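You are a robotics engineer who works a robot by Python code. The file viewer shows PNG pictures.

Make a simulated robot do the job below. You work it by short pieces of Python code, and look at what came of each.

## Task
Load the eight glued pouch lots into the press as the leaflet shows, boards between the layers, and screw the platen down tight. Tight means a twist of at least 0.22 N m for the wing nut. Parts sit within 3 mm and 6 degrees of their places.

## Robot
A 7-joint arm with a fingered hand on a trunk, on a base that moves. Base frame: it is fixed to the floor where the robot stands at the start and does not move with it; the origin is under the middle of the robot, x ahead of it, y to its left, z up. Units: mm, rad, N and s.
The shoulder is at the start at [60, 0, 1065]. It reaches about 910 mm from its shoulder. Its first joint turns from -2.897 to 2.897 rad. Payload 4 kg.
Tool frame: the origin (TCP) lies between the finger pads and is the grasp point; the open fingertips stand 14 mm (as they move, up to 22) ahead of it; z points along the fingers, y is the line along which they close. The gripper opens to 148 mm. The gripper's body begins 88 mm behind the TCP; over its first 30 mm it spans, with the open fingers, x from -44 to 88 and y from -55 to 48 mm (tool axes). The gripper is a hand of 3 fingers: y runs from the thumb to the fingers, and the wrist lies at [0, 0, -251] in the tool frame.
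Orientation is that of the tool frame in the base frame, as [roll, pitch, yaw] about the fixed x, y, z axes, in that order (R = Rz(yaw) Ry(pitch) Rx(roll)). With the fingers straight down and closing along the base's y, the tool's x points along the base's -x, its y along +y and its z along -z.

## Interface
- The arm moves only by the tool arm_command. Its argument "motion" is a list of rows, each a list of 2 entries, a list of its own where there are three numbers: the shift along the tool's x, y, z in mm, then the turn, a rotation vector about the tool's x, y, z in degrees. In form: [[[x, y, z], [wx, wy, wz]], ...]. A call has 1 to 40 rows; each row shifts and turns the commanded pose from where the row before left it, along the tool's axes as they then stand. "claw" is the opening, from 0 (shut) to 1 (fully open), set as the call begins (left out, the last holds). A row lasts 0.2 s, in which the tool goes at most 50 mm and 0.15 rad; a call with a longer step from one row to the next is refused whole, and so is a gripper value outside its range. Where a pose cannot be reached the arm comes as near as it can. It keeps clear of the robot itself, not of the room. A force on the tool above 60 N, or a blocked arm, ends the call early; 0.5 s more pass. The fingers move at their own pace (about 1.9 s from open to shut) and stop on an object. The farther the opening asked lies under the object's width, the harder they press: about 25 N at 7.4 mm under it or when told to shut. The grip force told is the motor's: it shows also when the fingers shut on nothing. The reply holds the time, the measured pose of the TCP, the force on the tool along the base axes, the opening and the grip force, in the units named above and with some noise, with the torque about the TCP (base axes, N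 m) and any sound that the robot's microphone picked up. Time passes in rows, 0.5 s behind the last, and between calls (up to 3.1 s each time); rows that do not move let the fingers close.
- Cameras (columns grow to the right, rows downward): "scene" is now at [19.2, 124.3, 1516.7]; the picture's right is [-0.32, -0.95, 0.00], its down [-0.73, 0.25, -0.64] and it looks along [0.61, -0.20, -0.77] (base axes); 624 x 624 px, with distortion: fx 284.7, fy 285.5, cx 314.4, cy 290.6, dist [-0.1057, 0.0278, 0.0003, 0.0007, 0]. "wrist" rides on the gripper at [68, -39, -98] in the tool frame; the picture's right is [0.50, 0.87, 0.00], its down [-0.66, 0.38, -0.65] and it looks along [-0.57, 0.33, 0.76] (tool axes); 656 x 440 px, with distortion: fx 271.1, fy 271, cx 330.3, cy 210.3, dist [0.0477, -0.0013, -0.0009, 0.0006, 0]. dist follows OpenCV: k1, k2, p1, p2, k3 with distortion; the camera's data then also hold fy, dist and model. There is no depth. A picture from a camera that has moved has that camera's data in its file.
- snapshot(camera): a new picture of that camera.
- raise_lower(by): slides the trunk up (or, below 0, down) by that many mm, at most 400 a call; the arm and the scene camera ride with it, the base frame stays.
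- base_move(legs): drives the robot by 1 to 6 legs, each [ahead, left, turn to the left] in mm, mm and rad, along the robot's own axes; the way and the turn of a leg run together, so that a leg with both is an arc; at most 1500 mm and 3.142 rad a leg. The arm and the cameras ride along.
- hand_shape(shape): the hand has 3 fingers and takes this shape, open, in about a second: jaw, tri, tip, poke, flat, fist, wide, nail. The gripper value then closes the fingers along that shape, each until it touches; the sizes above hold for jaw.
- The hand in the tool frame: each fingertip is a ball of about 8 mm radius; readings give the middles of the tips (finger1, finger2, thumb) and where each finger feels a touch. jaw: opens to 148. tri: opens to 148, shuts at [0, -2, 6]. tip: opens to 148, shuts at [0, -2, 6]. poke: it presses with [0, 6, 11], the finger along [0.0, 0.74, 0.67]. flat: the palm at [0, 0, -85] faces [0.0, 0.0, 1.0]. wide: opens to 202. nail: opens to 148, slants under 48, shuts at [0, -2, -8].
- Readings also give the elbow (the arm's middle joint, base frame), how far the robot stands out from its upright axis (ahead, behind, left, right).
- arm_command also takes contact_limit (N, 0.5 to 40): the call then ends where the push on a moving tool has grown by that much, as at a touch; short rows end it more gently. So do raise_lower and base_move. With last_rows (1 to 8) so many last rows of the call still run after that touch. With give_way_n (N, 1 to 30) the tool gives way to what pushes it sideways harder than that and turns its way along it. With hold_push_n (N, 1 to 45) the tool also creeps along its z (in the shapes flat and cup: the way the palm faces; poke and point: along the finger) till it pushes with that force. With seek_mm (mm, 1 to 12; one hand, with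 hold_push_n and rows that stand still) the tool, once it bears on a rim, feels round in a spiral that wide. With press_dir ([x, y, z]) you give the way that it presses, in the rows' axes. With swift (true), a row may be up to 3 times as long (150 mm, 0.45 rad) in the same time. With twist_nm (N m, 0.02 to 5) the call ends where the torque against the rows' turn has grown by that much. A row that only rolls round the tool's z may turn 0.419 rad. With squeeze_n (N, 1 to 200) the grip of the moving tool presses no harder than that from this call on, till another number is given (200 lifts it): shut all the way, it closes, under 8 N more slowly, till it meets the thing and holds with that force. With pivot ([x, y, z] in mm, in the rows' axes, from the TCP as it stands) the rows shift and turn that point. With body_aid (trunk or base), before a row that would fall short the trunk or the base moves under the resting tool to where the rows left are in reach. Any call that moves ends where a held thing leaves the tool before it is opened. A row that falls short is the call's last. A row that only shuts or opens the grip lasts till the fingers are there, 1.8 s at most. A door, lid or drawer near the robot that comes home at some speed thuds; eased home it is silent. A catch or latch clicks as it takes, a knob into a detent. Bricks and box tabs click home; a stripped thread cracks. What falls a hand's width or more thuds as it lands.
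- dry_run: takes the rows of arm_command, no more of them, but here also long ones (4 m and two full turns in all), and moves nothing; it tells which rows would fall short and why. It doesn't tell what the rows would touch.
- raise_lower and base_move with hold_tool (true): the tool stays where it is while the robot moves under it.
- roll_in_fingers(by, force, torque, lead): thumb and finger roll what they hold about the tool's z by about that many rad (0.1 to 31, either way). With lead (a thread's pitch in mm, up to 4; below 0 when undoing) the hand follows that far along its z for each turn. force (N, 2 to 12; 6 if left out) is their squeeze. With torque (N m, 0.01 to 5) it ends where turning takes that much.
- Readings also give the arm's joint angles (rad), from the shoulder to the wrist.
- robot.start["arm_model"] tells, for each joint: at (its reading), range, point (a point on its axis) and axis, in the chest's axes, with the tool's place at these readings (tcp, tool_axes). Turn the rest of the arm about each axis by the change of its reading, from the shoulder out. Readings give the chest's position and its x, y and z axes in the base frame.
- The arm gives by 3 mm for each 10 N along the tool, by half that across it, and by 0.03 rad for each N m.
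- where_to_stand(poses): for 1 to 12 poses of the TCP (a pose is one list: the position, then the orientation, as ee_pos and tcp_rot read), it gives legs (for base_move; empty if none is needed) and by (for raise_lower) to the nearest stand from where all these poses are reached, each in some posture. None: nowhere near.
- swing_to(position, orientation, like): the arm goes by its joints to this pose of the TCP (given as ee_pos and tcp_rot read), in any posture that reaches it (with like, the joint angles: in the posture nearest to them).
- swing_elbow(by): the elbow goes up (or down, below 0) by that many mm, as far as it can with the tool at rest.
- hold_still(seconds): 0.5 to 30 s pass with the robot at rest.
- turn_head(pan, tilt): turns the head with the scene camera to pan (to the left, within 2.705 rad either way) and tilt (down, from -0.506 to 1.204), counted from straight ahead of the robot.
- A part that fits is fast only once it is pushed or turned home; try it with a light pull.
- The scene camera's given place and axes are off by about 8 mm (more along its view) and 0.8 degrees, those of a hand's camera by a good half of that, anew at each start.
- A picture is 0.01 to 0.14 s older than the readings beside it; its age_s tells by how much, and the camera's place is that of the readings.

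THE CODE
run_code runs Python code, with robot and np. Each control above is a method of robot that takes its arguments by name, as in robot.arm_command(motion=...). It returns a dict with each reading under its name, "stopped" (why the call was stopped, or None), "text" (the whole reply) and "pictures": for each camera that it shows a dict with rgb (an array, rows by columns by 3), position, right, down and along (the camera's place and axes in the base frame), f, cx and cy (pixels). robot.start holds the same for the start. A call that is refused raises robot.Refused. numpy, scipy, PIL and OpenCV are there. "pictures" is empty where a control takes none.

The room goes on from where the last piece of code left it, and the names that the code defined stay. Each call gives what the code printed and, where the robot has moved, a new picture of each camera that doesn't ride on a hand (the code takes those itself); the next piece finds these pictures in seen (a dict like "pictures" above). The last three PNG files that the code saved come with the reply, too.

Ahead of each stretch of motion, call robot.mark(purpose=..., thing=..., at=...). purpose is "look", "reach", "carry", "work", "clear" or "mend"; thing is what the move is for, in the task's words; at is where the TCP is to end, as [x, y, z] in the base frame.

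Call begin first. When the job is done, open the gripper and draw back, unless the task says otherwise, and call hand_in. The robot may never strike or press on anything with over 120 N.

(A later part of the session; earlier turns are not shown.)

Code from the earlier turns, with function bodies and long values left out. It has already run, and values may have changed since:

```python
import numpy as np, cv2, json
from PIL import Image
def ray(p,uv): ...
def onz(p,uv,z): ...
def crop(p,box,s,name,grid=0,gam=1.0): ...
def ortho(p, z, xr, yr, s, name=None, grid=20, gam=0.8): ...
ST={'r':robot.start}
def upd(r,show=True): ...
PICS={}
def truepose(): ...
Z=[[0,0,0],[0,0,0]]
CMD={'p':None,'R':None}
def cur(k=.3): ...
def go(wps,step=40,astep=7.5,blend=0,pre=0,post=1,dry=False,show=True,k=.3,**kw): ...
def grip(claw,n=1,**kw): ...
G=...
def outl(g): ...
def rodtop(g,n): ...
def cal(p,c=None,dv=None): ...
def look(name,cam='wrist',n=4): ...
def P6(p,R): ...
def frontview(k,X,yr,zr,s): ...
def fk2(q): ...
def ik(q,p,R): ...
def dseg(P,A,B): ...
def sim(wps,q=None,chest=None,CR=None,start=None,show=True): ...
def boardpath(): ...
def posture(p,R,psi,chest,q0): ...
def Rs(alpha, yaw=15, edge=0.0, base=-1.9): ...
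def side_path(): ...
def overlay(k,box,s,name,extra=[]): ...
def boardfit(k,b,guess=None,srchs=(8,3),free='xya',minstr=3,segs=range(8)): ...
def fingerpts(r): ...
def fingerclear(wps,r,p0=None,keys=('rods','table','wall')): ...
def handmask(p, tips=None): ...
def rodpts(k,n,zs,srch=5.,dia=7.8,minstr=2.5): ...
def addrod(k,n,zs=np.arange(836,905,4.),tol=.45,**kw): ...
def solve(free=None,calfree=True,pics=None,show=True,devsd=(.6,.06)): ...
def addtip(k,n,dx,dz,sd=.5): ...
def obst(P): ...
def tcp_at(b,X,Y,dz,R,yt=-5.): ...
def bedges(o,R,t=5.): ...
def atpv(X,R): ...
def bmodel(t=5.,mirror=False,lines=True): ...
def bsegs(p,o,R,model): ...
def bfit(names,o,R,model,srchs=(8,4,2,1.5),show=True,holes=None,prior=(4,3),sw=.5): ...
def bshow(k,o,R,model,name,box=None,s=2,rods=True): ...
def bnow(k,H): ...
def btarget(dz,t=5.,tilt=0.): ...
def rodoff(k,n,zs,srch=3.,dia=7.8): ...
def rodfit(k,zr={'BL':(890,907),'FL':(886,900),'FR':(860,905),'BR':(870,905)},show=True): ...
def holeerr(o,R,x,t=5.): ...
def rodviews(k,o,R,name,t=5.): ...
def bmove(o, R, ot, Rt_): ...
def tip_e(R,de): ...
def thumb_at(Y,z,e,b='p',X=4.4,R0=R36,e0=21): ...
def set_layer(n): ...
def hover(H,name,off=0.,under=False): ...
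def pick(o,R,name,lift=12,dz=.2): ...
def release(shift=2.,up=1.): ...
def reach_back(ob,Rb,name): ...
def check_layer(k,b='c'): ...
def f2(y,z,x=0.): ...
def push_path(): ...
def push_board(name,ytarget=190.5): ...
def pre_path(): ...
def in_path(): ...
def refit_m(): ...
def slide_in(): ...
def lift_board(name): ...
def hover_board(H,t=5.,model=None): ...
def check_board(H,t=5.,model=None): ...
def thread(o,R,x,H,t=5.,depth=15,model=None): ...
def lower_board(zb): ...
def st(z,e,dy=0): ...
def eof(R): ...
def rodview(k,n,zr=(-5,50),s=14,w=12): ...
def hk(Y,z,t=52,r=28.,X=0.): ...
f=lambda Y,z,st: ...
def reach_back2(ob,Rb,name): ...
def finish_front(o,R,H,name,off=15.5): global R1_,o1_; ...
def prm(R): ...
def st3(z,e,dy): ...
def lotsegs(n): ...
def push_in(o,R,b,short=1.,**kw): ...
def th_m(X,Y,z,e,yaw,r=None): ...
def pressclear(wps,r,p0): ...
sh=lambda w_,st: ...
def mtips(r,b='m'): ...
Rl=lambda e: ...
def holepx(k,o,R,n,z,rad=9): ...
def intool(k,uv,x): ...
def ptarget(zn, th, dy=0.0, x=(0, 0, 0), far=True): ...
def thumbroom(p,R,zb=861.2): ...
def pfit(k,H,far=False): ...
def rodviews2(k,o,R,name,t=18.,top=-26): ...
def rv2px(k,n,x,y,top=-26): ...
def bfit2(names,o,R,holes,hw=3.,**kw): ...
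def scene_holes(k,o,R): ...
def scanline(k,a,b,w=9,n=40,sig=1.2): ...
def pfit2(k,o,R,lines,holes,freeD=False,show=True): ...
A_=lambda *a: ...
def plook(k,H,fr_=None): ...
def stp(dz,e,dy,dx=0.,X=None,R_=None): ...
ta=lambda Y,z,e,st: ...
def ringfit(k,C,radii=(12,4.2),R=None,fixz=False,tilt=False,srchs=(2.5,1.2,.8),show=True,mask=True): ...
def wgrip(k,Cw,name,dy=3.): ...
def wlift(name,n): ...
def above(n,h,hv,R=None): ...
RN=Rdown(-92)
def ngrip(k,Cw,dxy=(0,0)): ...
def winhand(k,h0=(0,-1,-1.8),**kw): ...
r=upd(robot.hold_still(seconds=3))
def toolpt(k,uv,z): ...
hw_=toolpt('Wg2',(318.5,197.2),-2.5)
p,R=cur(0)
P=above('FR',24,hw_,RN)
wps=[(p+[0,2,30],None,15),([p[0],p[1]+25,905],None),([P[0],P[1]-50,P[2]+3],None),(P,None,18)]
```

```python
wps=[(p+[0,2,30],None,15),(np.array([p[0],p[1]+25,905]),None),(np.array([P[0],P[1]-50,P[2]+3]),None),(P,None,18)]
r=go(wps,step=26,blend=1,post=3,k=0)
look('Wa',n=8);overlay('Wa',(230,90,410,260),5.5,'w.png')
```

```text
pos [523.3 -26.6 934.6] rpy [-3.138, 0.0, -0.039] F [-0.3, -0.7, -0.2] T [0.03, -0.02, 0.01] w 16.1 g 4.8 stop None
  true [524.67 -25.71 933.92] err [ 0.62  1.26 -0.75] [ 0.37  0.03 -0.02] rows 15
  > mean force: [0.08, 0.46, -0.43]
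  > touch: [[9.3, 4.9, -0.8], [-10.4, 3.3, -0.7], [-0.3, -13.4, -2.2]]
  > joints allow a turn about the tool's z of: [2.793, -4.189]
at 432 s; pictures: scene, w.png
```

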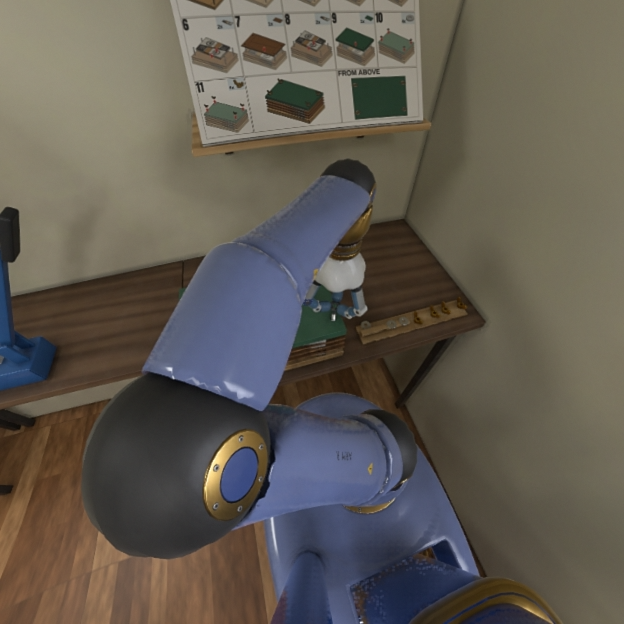

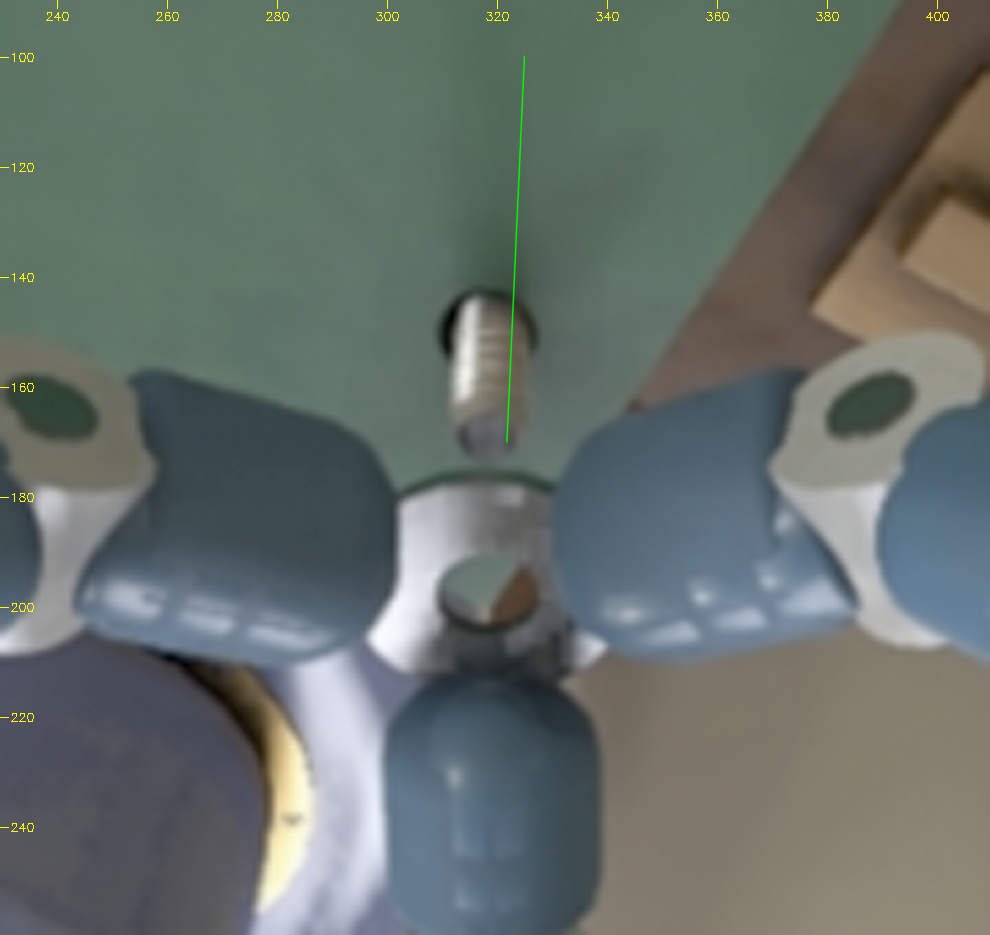

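```python
q=cal(PICS['Wa']);zt=911.2+(PICS['Wa']['tcp'][2]-np.mean([PICS['Wa']['tcp'][2],r['ee_pos'][2],CMD['p'][2]]))
tip=onz(q,np.array([[318.2,169.0]]),zt)[0];print(tip,onz(q,np.array([[318.3,149.8]]),zt-19.5)[0])
hw_=toolpt('Wa',(318.5,197.4),-2.2);Wc=PICS['Wa']['tcp']+PICS['Wa']['R']@hw_;d=tip+[0,0,4.2]-Wc;print(d)
p,R=cur(0);r=go([(p+d*[1,1,.5],None,12),(p+d,None,6)],k=0,post=3)
look('Wb',n=8);crop(PICS['Wb'],(280,150,360,230),12,'w.png',10,gam=.7)
```

```text
[523.18 -24.12 910.72] [523.76 -23.16 891.22]
[ -0.86   0.72 -21.2 ]
pos [523.8 -25.6 913.6] rpy [-3.138, 0.0, -0.039] F [-1.0, -0.5, -0.6] T [0.0, -0.02, 0.0] w 16.1 g 5.0 stop None
  true [524.31 -25.68 912.52] err [ 1.12  0.56 -0.95] [ 0.31 -0.01 -0.05] rows 6
  > mean force: [-0.08, 0.43, -0.19]
  > touch: [[8.9, 5.1, -2.0], [-9.8, 4.3, -1.2], [0.6, -13.4, -1.8]]
  > joints allow a turn about the tool's z of: [2.793, -4.189]
at 433 s; pictures: scene, w.png
```

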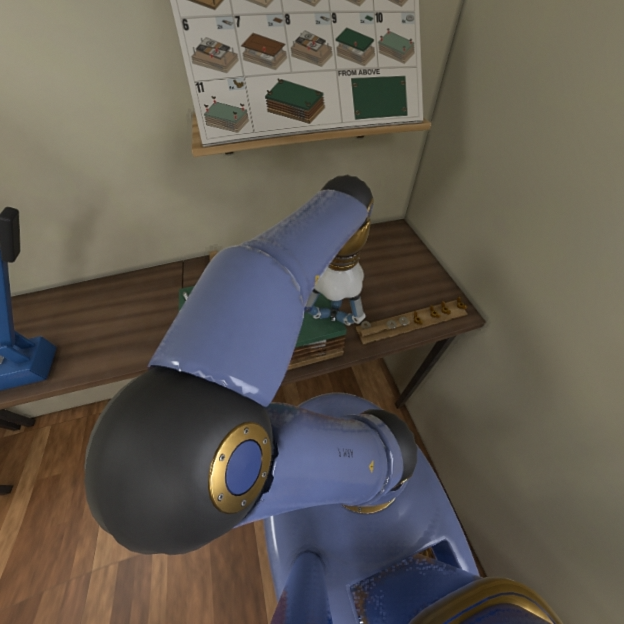

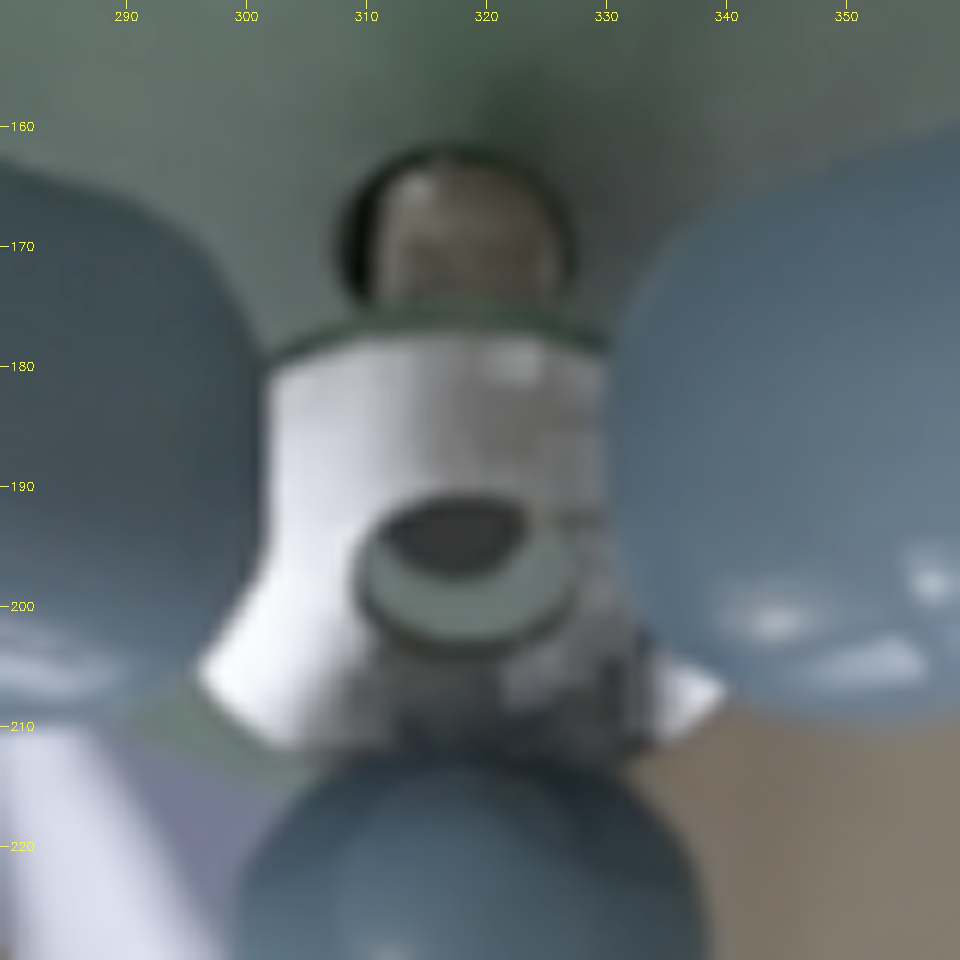

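```python
def wdown(dz=-20.3,dxy=(0,0)):
    p,R=cur(0);p=p+[dxy[0],dxy[1],0]
    r=go([(p+[0,0,-6],None,3),(p+[0,0,dz],None,5)],k=0,post=1,contact_limit=2.5)
    return r
r=wdown()
look('Wb',n=4);a=crop(PICS['Wb'],(260,140,380,240),6,None,10,gam=.7)
robot.mark(purpose='clear',thing='washer 2',at=[524,-40,935])
if r['ee_pos'][2]<897:
    r=grip(.25,n=2)
    p,R=cur(0);r=go([(p+[0,0,32],None,16)],k=0,post=1)
    look('Wc',n=4);b=crop(PICS['Wc'],(260,110,380,210),6,None,10,gam=.7);a=np.hstack([a,b])
Image.fromarray(a).save('w.png')
```

```text
pos [524.2 -26.3 893.4] rpy [-3.138, 0.0, -0.039] F [-0.1, 0.0, 0.2] T [0.01, 0.0, 0.0] w 16.1 g 5.1 stop stopped in row 6: the force on the tool changed by as much as was asked; the commanded pose now lies on the row's line, as far along as the tool got
  true [524.48 -24.39 892.48] err [ 1.29  1.86 -0.7 ] [ 0.3  -0.04 -0.05] rows 6
  > touch: [[9.2, 4.5, -1.1], [-9.9, 3.5, -1.6], [-0.3, -12.7, -2.1]]
  > joints allow a turn about the tool's z of: [2.793, -4.189]
  > stopped in row 6: the force on the tool changed by as much as was asked; the commanded pose now lies on the row's line, as far along as the tool got
pos [524.2 -26.2 893.2] rpy [-3.138, 0.0, -0.039] F [0.4, 0.0, 0.0] T [-0.02, -0.03, -0.02] w 36.6 g 0.0 stop None
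  tips [[23.0, 13.2, -7.3], [-23.2, 13.2, -8.8], [0.7, -26.7, -7.8]]
  > mean force: [0.1, 0.03, 0.84]
  > joints allow a turn about the tool's z of: [2.793, -4.189]
pos [524.  -26.2 924.6] rpy [-3.138, 0.0, -0.039] F [0.7, -0.4, -0.1] T [0.01, 0.0, 0.01] w 36.5 g 0.0 stop None
  true [522.4  -25.81 923.24] err [-2.18 -1.55 -1.02] [-0.    0.06  0.04] rows 3
  > joints allow a turn about the tool's z of: [2.793, -4.189]
at 437 s; pictures: scene, w.png
```

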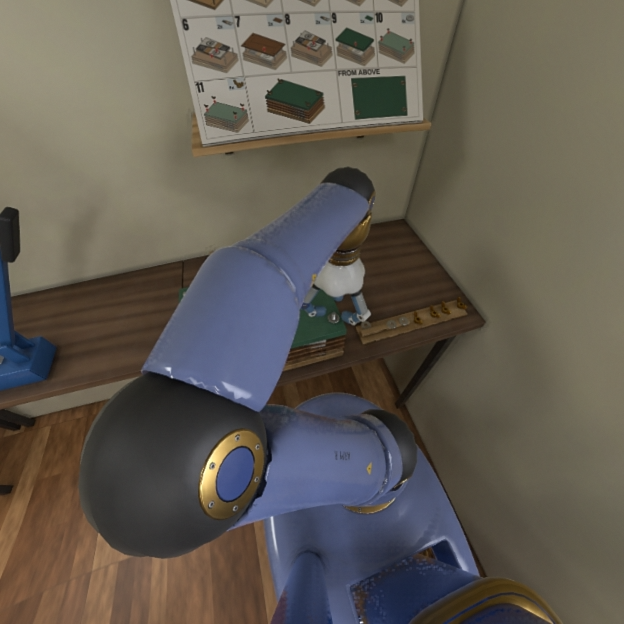

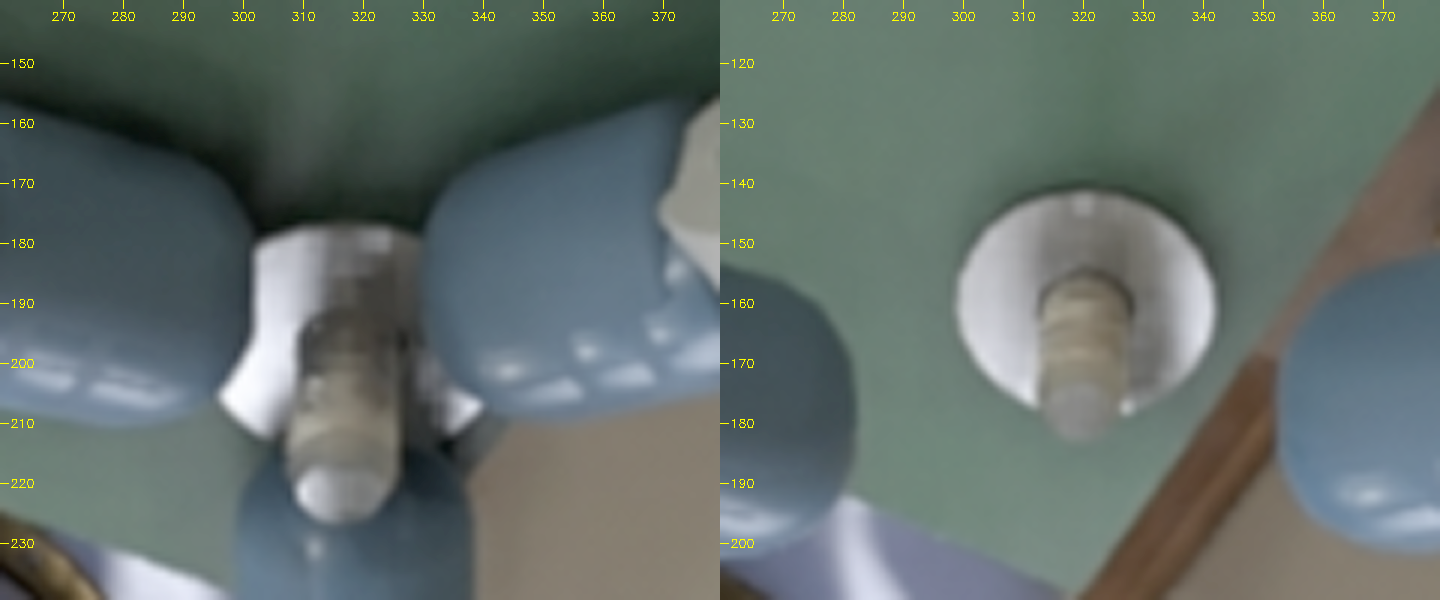

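```python
def wreach(C0,name,R=None,via=None,claw=.25):
    R=RN if R is None else R;p,_=cur();C0=np.array(C0,float)
    robot.mark(purpose='reach',thing=name,at=[C0[0],C0[1],C0[2]-2])
    wps=(via or [])+[(np.array([C0[0]+2,max(C0[1]+25,-150),930.]),R),(np.array([C0[0],C0[1]+2,850.]),None),(C0+[0,0,18],None,20)]
    sim(wps,show=False);r=go(wps,step=36,blend=1,post=2,claw=claw,show=False)
    look('Wn',n=6);C,_=ringfit('Wn',C0,mask=False,srchs=(3,1.5,.8));return C
def npick(Cw,name,n,dxy=(0,0),dz=-.8):
    off=CMD['p']-PICS['Wn']['tcp'];P=np.array([Cw[0]+dxy[0],Cw[1]+dxy[1],Cw[2]+dz])+off
    r=go([(P+[0,0,7],None,7),(P,None,4)],k=0,post=0,contact_limit=3,show=False)
    r=upd(robot.arm_command(motion=[Z]*5,hold_push_n=3));CMD['p']=None
    if r['wrist_force'][2]<1.7 or not r.get('touch'): r=upd(robot.arm_command(motion=[Z]*5,hold_push_n=3))
    print(r.get('touch'))
    r=upd(robot.arm_command(motion=[Z]*5,hold_push_n=3,claw=0,squeeze_n=5));print(r['fingertips'],r.get('touch'))
    robot.mark(purpose='carry',thing=name,at=(rodtop(G,n)+[0,0,-18]).tolist())
    p,R=cur(0);r=go([(p+[0,0,16],None,8)],k=0,post=1);print(r['fingertips'])
    look('Wg',n=6);crop(PICS['Wg'],(260,140,380,240),7,'w.png',10,gam=.7)
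Cw=wreach([523.1,-183.6,793.8],'washer 3')
npick(Cw,'washer 3','BL')
```

```text
> mean force: [0.27, -0.27, -0.4]
  > joints allow a turn about the tool's z of: [1.92, -5.061]
Wn ring [ 521.48 -184.68  793.93] n 82 inl 0.58 normal [0. 0. 1.]
  > joints allow a turn about the tool's z of: [1.92, -5.061]
pos [ 523.4 -183.6  791.4] rpy [-3.136, 0.0, -0.039] F [0.6, 1.2, 4.5] T [0.08, -0.04, 0.0] w 37.4 g 0.0 stop None
[None, None, [0.0, -25.2, -0.4]]
pos [ 524.5 -183.8  792. ] rpy [-3.138, 0.002, -0.037] F [0.2, 0.4, 1.7] T [0.03, 0.03, 0.0] w 18.9 g 3.0 stop None
[[14.3, 7.0, -7.5], [-13.6, 7.7, -7.9], [0.0, -17.7, -8.1]] [[7.5, 6.9, -2.3], [-8.0, 7.2, -2.0], [-0.4, -12.9, -2.0]]
pos [ 522.7 -184.1  807.3] rpy [-3.138, 0.002, -0.037] F [-0.5, -0.1, -0.5] T [-0.01, 0.03, -0.01] w 17.9 g 3.8 stop None
  true [ 524.02 -184.1   807.92] err [ 1.06  0.17 -0.86] [ 0.06  0.06 -0.05] rows 3
  > touch: [[9.4, 4.3, -2.9], [-9.2, 6.4, -1.2], [0.5, -12.9, -1.1]]
  > joints allow a turn about the tool's z of: [1.92, -5.061]
[[13.4, 6.7, -8.8], [-13.7, 7.4, -7.6], [-0.6, -17.8, -8.3]]
at 445 s; pictures: scene, w.png
```

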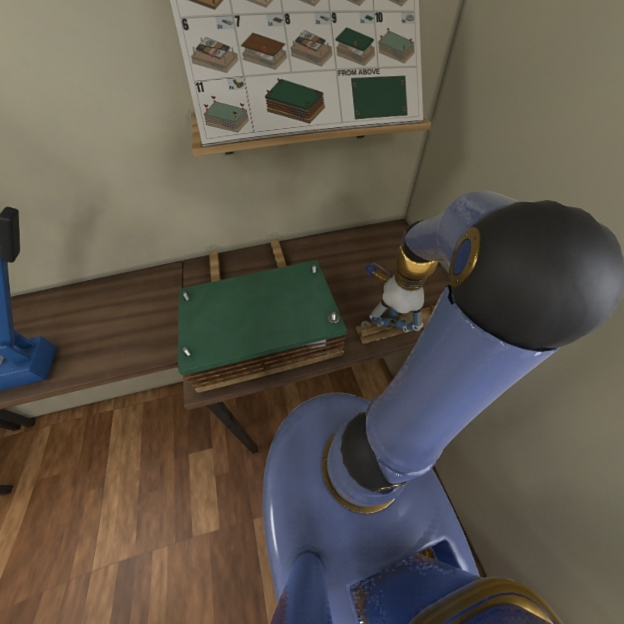

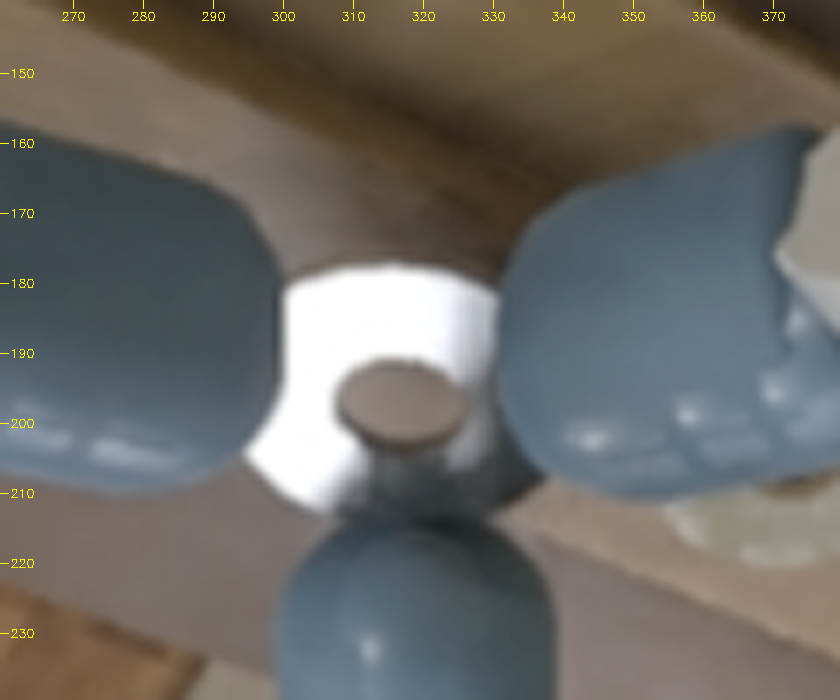

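```python
def wcarry(n,uv,R=None,h=3.):
    R=RN if R is None else R;hv=toolpt('Wg',uv,-2.2);p,_=cur(0);P=above(n,h,hv,R)
    d=P[:2]-np.array([p[0],p[1]+30]);d/=np.linalg.norm(d)
    wps=[(p+[0,2,30],None,15),(np.array([p[0]+3,min(p[1]+30,-120),912]),None),(np.array([p[0]+3,min(p[1]+30,-120),935])+np.r_[d*35,0],R),(P+[*(-d*22),18],None,32),(P+[0,0,9],None,14),(P,None,5)]
    sim(wps);r=go(wps,step=28,blend=1,post=3,k=0)
    look('Wb',n=8);crop(PICS['Wb'],(280,150,360,230),11,'w.png',10,gam=.7)
wcarry('BL',(316.9,197.6))
```

```text
[ 523. -182.  839.] clear 104 table err 0.0 q [-1.34  0.04 -1.99  2.22  0.05  0.93  0.93] elbow [ 302.   -7. 1252.]
[ 526. -154.  912.] clear 111 rods err 0.0 q [-1.42  0.31 -2.16  2.11  0.27  1.22  0.75] elbow [ 312.   78. 1242.]
[ 538. -121.  935.] clear 121 rods err 0.0 q [-1.47  0.39 -2.17  2.07  0.33  1.31  0.78] elbow [ 310.  106. 1235.]
[667. 241. 932.] clear 46 ledge err 0.0 q [-1.42  0.81 -1.53  1.49  0.81  1.6   1.54] elbow [ 343.  237. 1147.]
[674. 262. 923.] clear 66 ledge err 0.0 q [-1.39  0.84 -1.5   1.43  0.84  1.61  1.58] elbow [ 351.  244. 1138.]
[674. 262. 914.] clear 69 rods err 0.2 q [-1.39  0.85 -1.49  1.46  0.85  1.59  1.57] elbow [ 350.  246. 1135.]
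pos [672.1 262.5 911.6] rpy [-3.14, 0.004, -0.03] F [0.1, -0.3, 0.7] T [0.03, 0.01, -0.03] w 17.6 g 3.2 stop None
  true [673.01 264.1  911.18] err [-1.39  2.53 -2.8 ] [0.13 0.13 0.26] rows 28
  > mean force: [0.16, 0.27, -0.33]
  > touch: [[9.5, 6.2, -2.5], [-7.2, 8.0, -0.8], [-0.5, -13.1, -2.1]]
  > joints allow a turn about the tool's z of: [1.571, -5.061]
at 451 s; pictures: scene, w.png
```

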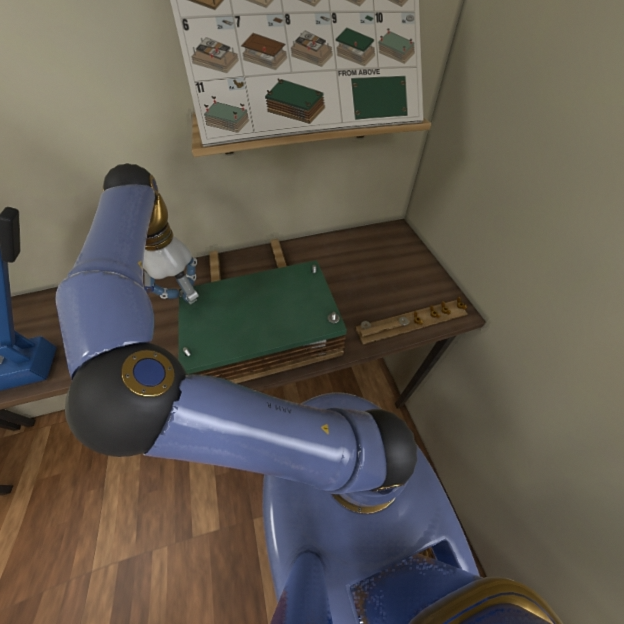

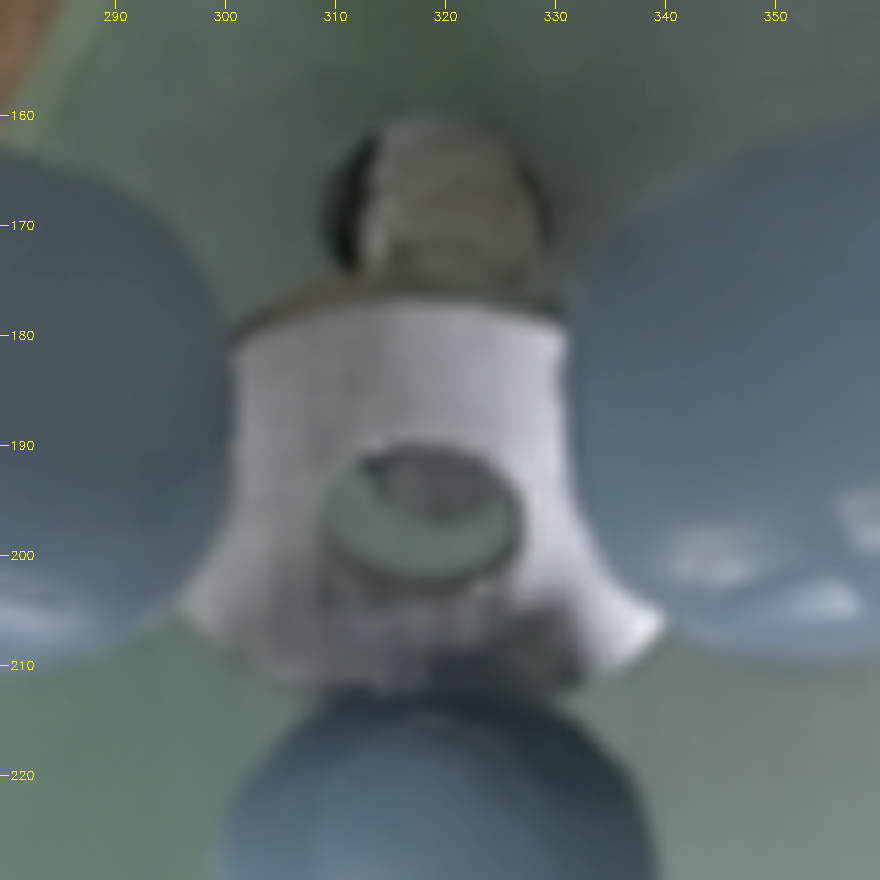

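```python
look('Wb2',n=8);crop(PICS['Wb2'],(280,150,360,230),11,'w.png',10,gam=.7)
crop(PICS['Wb2'],(0,0,656,440),1.5,'w2.png',0,gam=.8)
print(truepose(),CMD)
```

```text
(array([673.01, 264.1 , 911.18]), array([[ 1.  , -0.03, -0.  ],
       [-0.03, -1.  ,  0.  ],
       [-0.  , -0.  , -1.  ]])) {'p': array([674.4 , 261.57, 913.98]), 'R': array([[ 1.  , -0.03,  0.  ],
       [-0.03, -1.  ,  0.  ],
       [ 0.  ,  0.  , -1.  ]])}
at 451 s; pictures: w.png, w2.png
```

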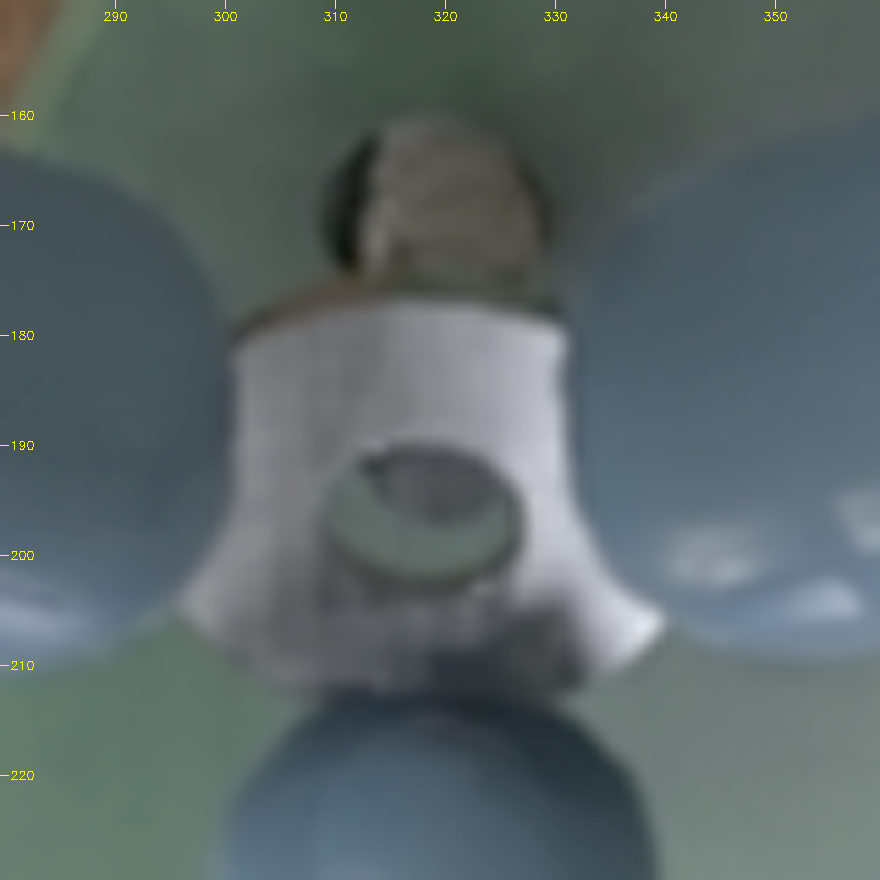

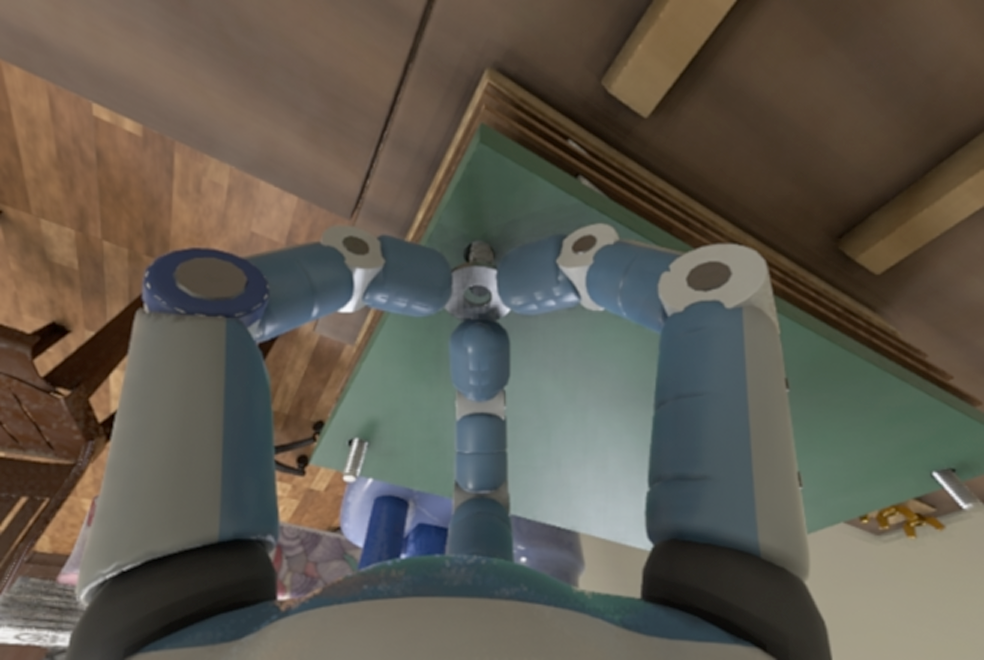

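```python
r=wdown(dz=-18,dxy=(.7,-.45))
look('Wd',n=6);crop(PICS['Wd'],(260,140,380,260),7,'w.png',10,gam=.7)
```

```text
pos [673.3 262.5 894.9] rpy [-3.14, 0.004, -0.03] F [0.6, 0.3, -0.6] T [0.01, 0.01, 0.01] w 17.6 g 3.7 stop None
  true [673.76 263.7  894.59] err [-1.34  2.58 -1.38] [0.08 0.2  0.36] rows 7
  > touch: [[8.2, 5.9, -1.8], [-8.6, 8.0, -0.6], [0.6, -12.4, -1.2]]
  > joints allow a turn about the tool's z of: [1.571, -5.061]
at 453 s; pictures: scene, w.png
```

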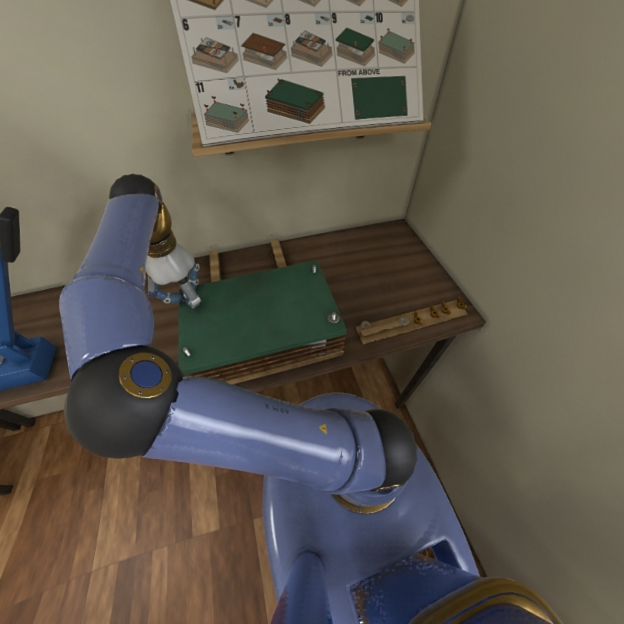

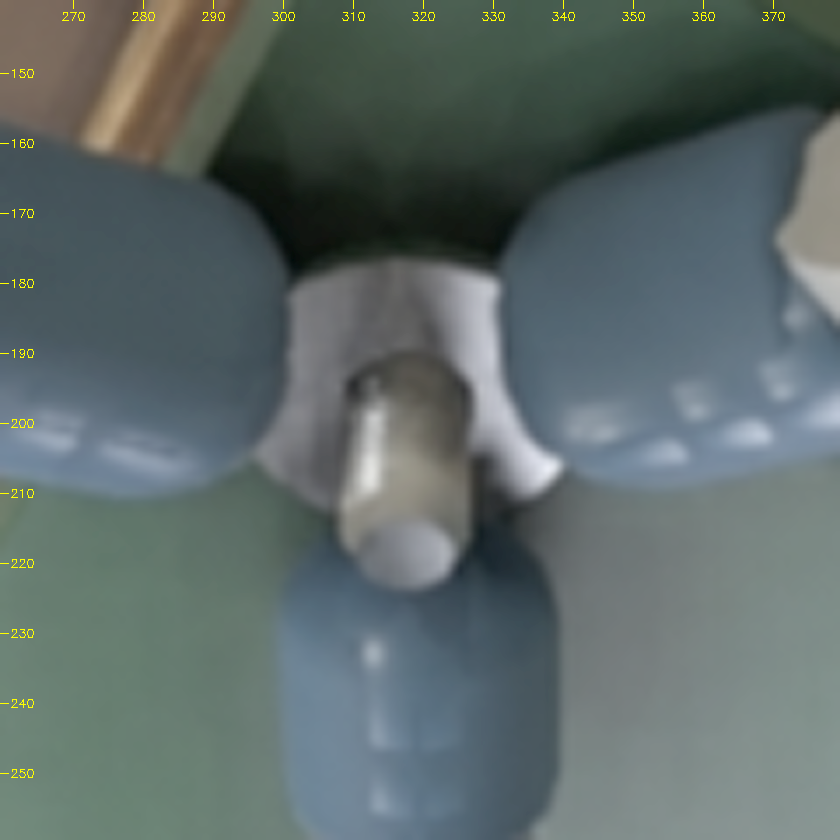

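```python
p,_=cur(0)
robot.mark(purpose='clear',thing='washer',at=(p+[0,0,32]).tolist())
grip(.25,n=2)
r=go([(p+[0,0,12],None,12),(p+[0,0,32],None,20)],k=0,post=0)
look('Wc',n=4);crop(PICS['Wc'],(250,110,390,250),6,'w.png',10,gam=.7)
print([k for k in PICS][-30:])
```

```text
pos [673.3 262.4 895.2] rpy [-3.141, 0.004, -0.03] F [-1.1, -0.9, -0.4] T [-0.01, 0.0, -0.01] w 36.5 g 0.0 stop None
  tips [[23.0, 12.9, -7.4], [-22.5, 12.9, -8.7], [-0.4, -27.1, -8.2]]
  > mean force: [0.13, -0.1, -0.06]
  > joints allow a turn about the tool's z of: [1.571, -5.061]
pos [673.4 262.1 925.7] rpy [-3.141, 0.002, -0.03] F [0.2, 0.4, -0.3] T [0.0, 0.03, -0.01] w 36.5 g 0.0 stop None
  true [673.28 262.75 926.2 ] err [-1.83  1.63 -1.78] [0.   0.08 0.37] rows 2
  > joints allow a turn about the tool's z of: [1.571, -5.061]
['Wl', 'Wh', 'W41', 'W42', 'Wb', 'Wr', 'Wp', 'W43', 'S43', 'Wq', 'Wq2', 'Sq2', 'Sq', 'Sl', 'Wt', 'St', 'Wc', 'S4', 'Wa', 'Sh', 'Wh2', 'Wh3', 'Wh4', 'Ww', 'Sw', 'Wg', 'Wn', 'Wg2', 'Wb2', 'Wd']
at 455 s; pictures: scene, w.png
```

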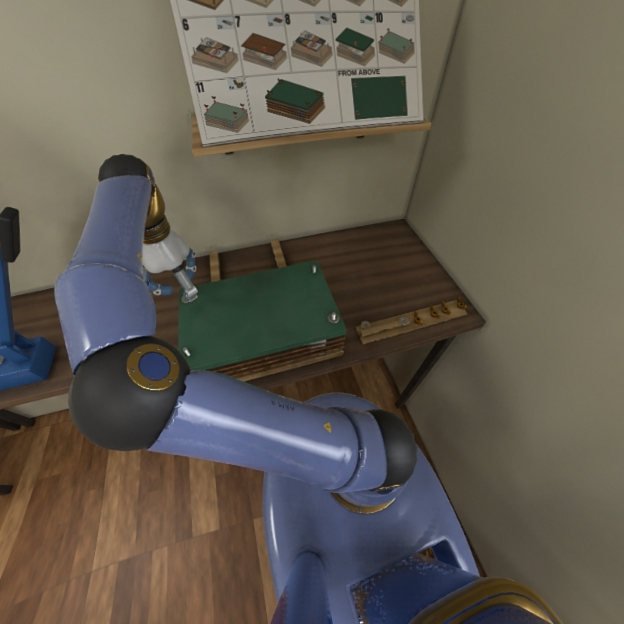

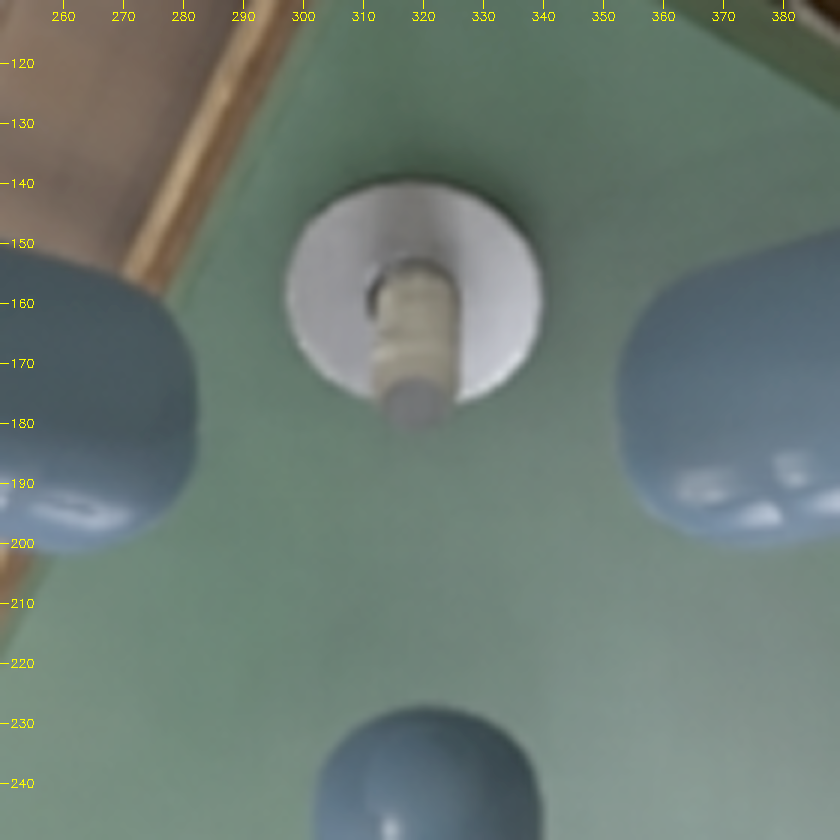

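```python
C0=np.array([521.5,-217,793.8])
sim([(np.array([523.5,-150,930.]),RN),(np.array([521.5,-215,850.]),None),(C0+[0,0,18],None)])
Cw=wreach(C0,'washer')
crop(PICS['Wn'],(230,100,410,260),5,'w.png',10,gam=.7)
print(Cw,CMD['p'],PICS['Wn']['tcp'],ST['r']['stopped'])
```

```text
[ 524. -150.  930.] clear 47 ledge err 0.0 q [-1.48  0.32 -2.23  2.08  0.27  1.27  0.75] elbow [ 306.   85. 1242.]
[ 522. -215.  850.] clear 131 rods err 0.0 q [-1.37 -0.04 -2.06  2.14 -0.05  0.98  0.94] elbow [ 295.  -36. 1251.]
[ 522. -217.  812.] clear 98 table err 0.0 q [-1.44 -0.17 -2.08  2.2  -0.19  0.87  1.08] elbow [ 292.  -76. 1244.]
  > mean force: [0.4, -0.37, -1.23]
  > joints allow a turn about the tool's z of: [1.92, -5.061]
Wn ring [ 520.06 -217.93  792.7 ] n 82 inl 0.58 normal [0. 0. 1.]
[ 520.06 -217.93  792.7 ] [ 521.5 -217.   811.8] [ 521.21 -216.83  809.07] None
at 459 s; pictures: scene, w.png
```

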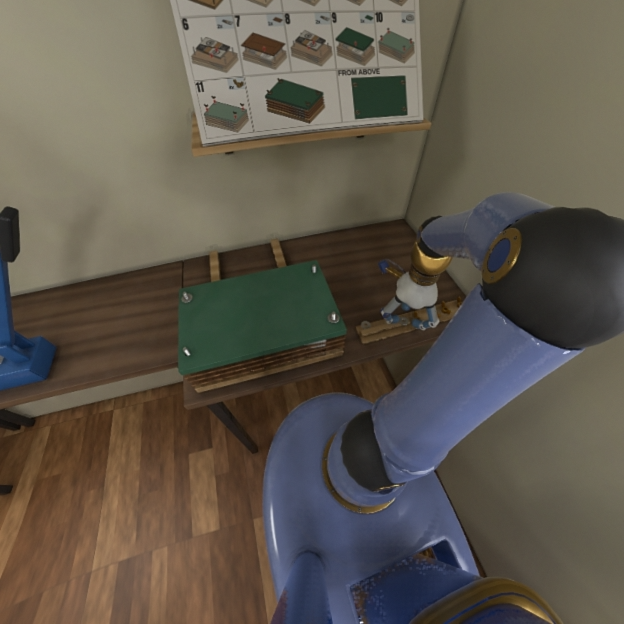

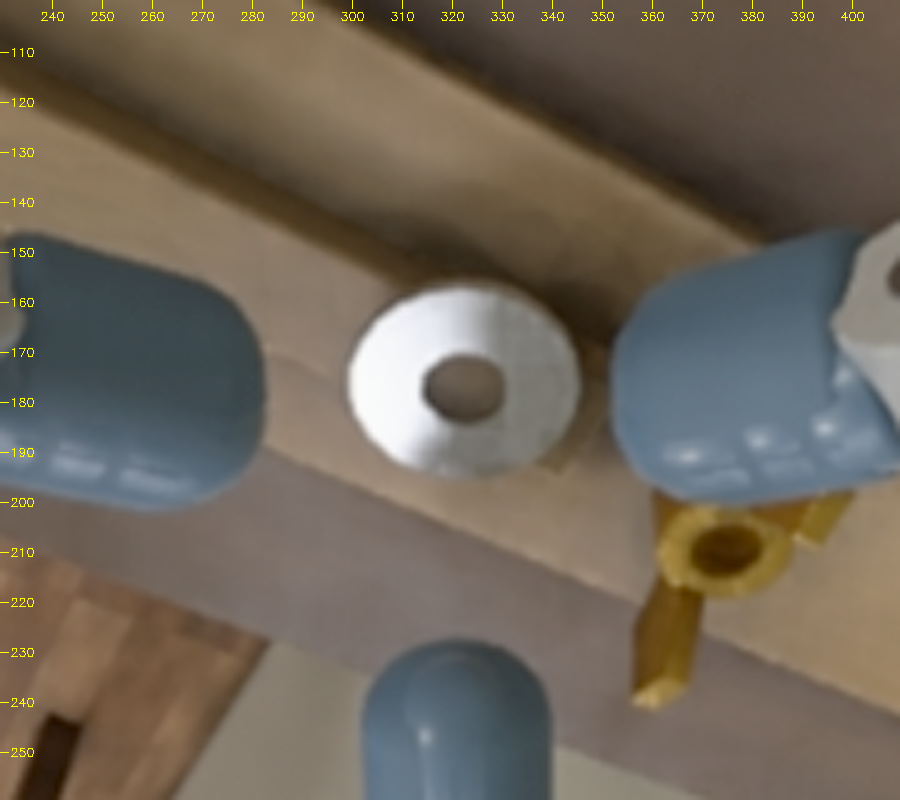

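```python
PICS['Wn1']=PICS['Wn']
crop(PICS['Wn'],(330,170,520,330),5,'w.png',10,gam=.7)
q=cal(PICS['Wn'])
print(onz(q,[[375,209.5]],795),onz(q,[[360,239]],804),onz(q,[[394,205]],804))
ortho(q,795,(470,580),(-400,-180),4.5,'w2.png')
```

```text
[[ 515.52 -253.56  795.  ]] [[ 498.52 -253.12  804.  ]] [[ 528.65 -255.17  804.  ]]
at 459 s; pictures: w.png, w2.png
```

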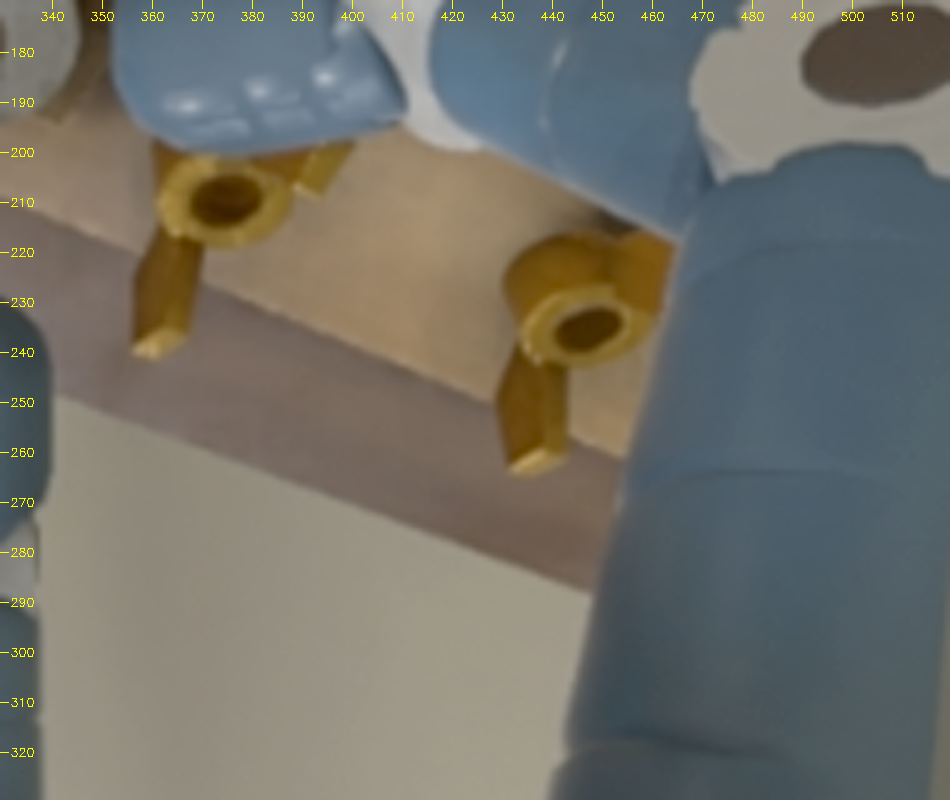

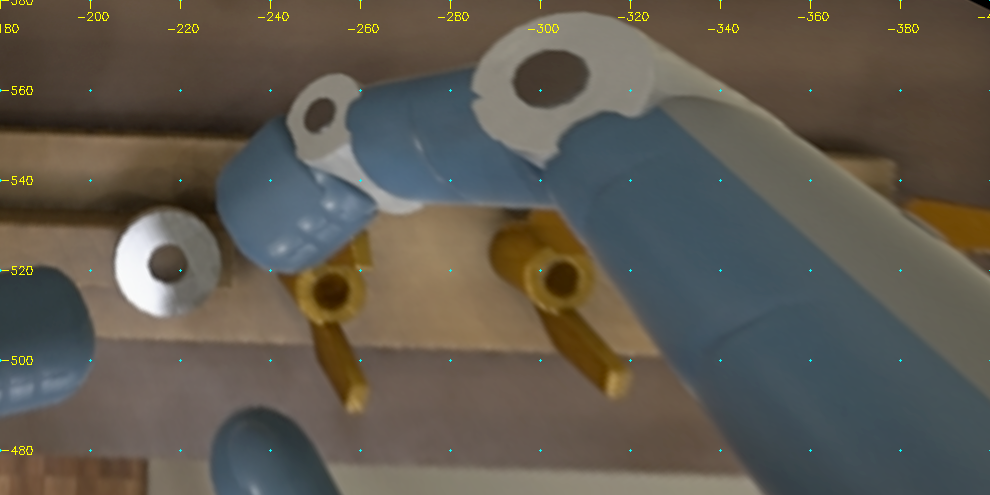

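```python
npick(Cw,'washer','BR')
```

```text
> joints allow a turn about the tool's z of: [1.92, -5.061]
pos [ 520.8 -217.1  792.8] rpy [3.139, 0.003, -0.036] F [-0.9, 0.0, 2.0] T [0.06, -0.01, 0.04] w 37.1 g 0.1 stop None
[None, None, [0.4, -25.0, -0.7]]
pos [ 520.8 -218.4  792.5] rpy [3.137, 0.001, -0.036] F [1.2, -0.5, 3.3] T [0.0, -0.03, 0.01] w 18.1 g 5.3 stop None
[[14.9, 8.0, -8.0], [-13.1, 6.9, -8.1], [0.7, -17.9, -8.9]] [[8.6, 7.1, -0.3], [-8.3, 6.8, -1.6], [0.9, -12.7, -2.1]]
pos [ 519.8 -216.8  807.4] rpy [3.137, 0.003, -0.038] F [-0.5, 0.7, 0.1] T [0.01, 0.02, -0.04] w 17.8 g 3.1 stop None
  true [ 520.95 -216.36  806.03] err [-0.4   1.4  -2.43] [0.   0.06 0.  ] rows 3
  > touch: [[8.6, 7.3, -0.2], [-7.8, 7.0, -2.0], [0.7, -13.2, -0.8]]
  > joints allow a turn about the tool's z of: [1.92, -5.061]
[[14.9, 8.0, -8.0], [-13.1, 6.9, -8.1], [0.7, -17.9, -8.9]]
at 464 s; pictures: scene, w.png
```

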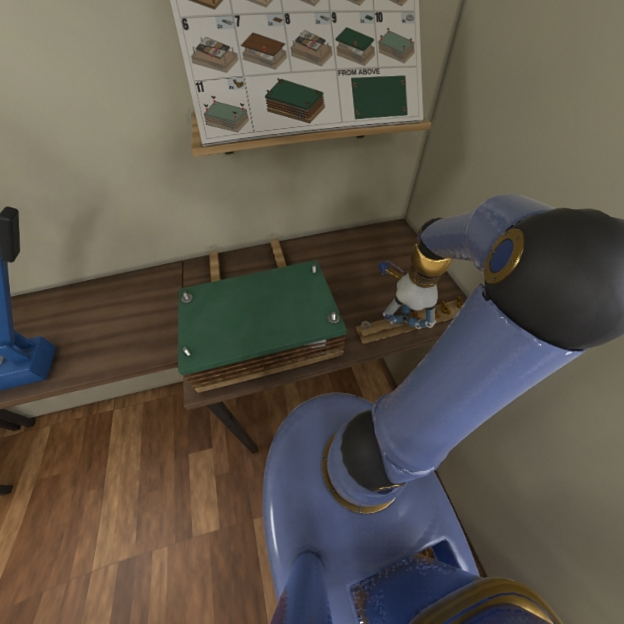

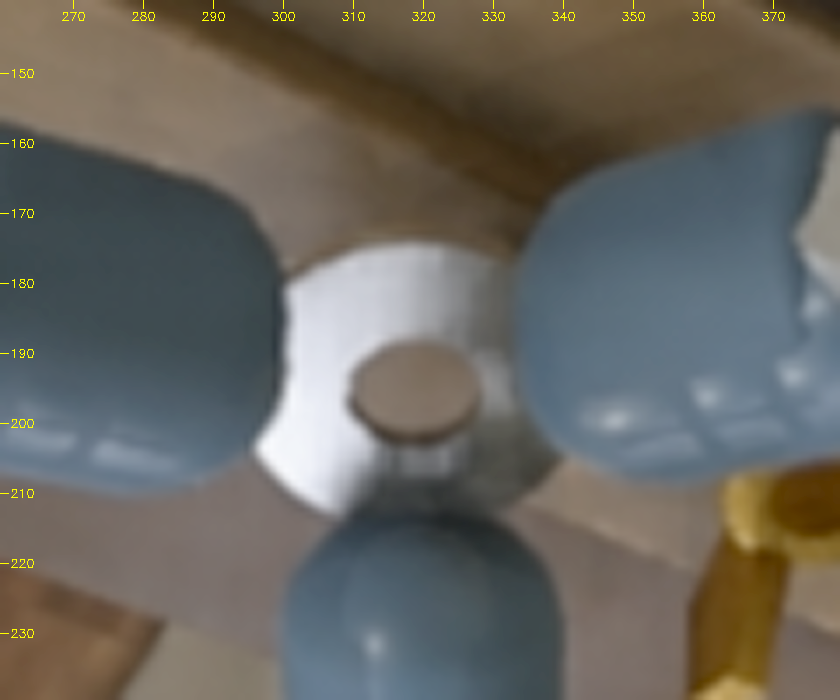

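```python
p,R=PICS['Wg']['tcp'],PICS['Wg']['R']
C,Rw=ringfit('Wg',p+R@np.array([0,-1,-2.]),srchs=(2.,1.2,.7),mask=False,tilt=True)
print(R.T@(C-p),toolpt('Wg',(318.6,195.7),-2.2))
crop(PICS['Wg'],(280,150,360,230),11,'w.png',10,gam=.7)
p,R=PICS['Wb2']['tcp'],PICS['Wb2']['R']
C,Rw=ringfit('Wb2',p+R@np.array([0,-1,-2.]),srchs=(2.,1.2,.7),mask=False,tilt=True)
print(R.T@(C-p))
```

```text
Wg ring [ 519.01 -215.72  805.56] n 51 inl 0.50 normal [0.05 0.04 1.  ]
[-1.95 -0.56  0.47] [ 0.26 -1.28 -2.2 ]
Wb2 ring [669.77 263.53 908.85] n 50 inl 0.68 normal [-0.11  0.06  0.99]
[-3.22  0.68  2.34]
at 464 s; pictures: w.png
```

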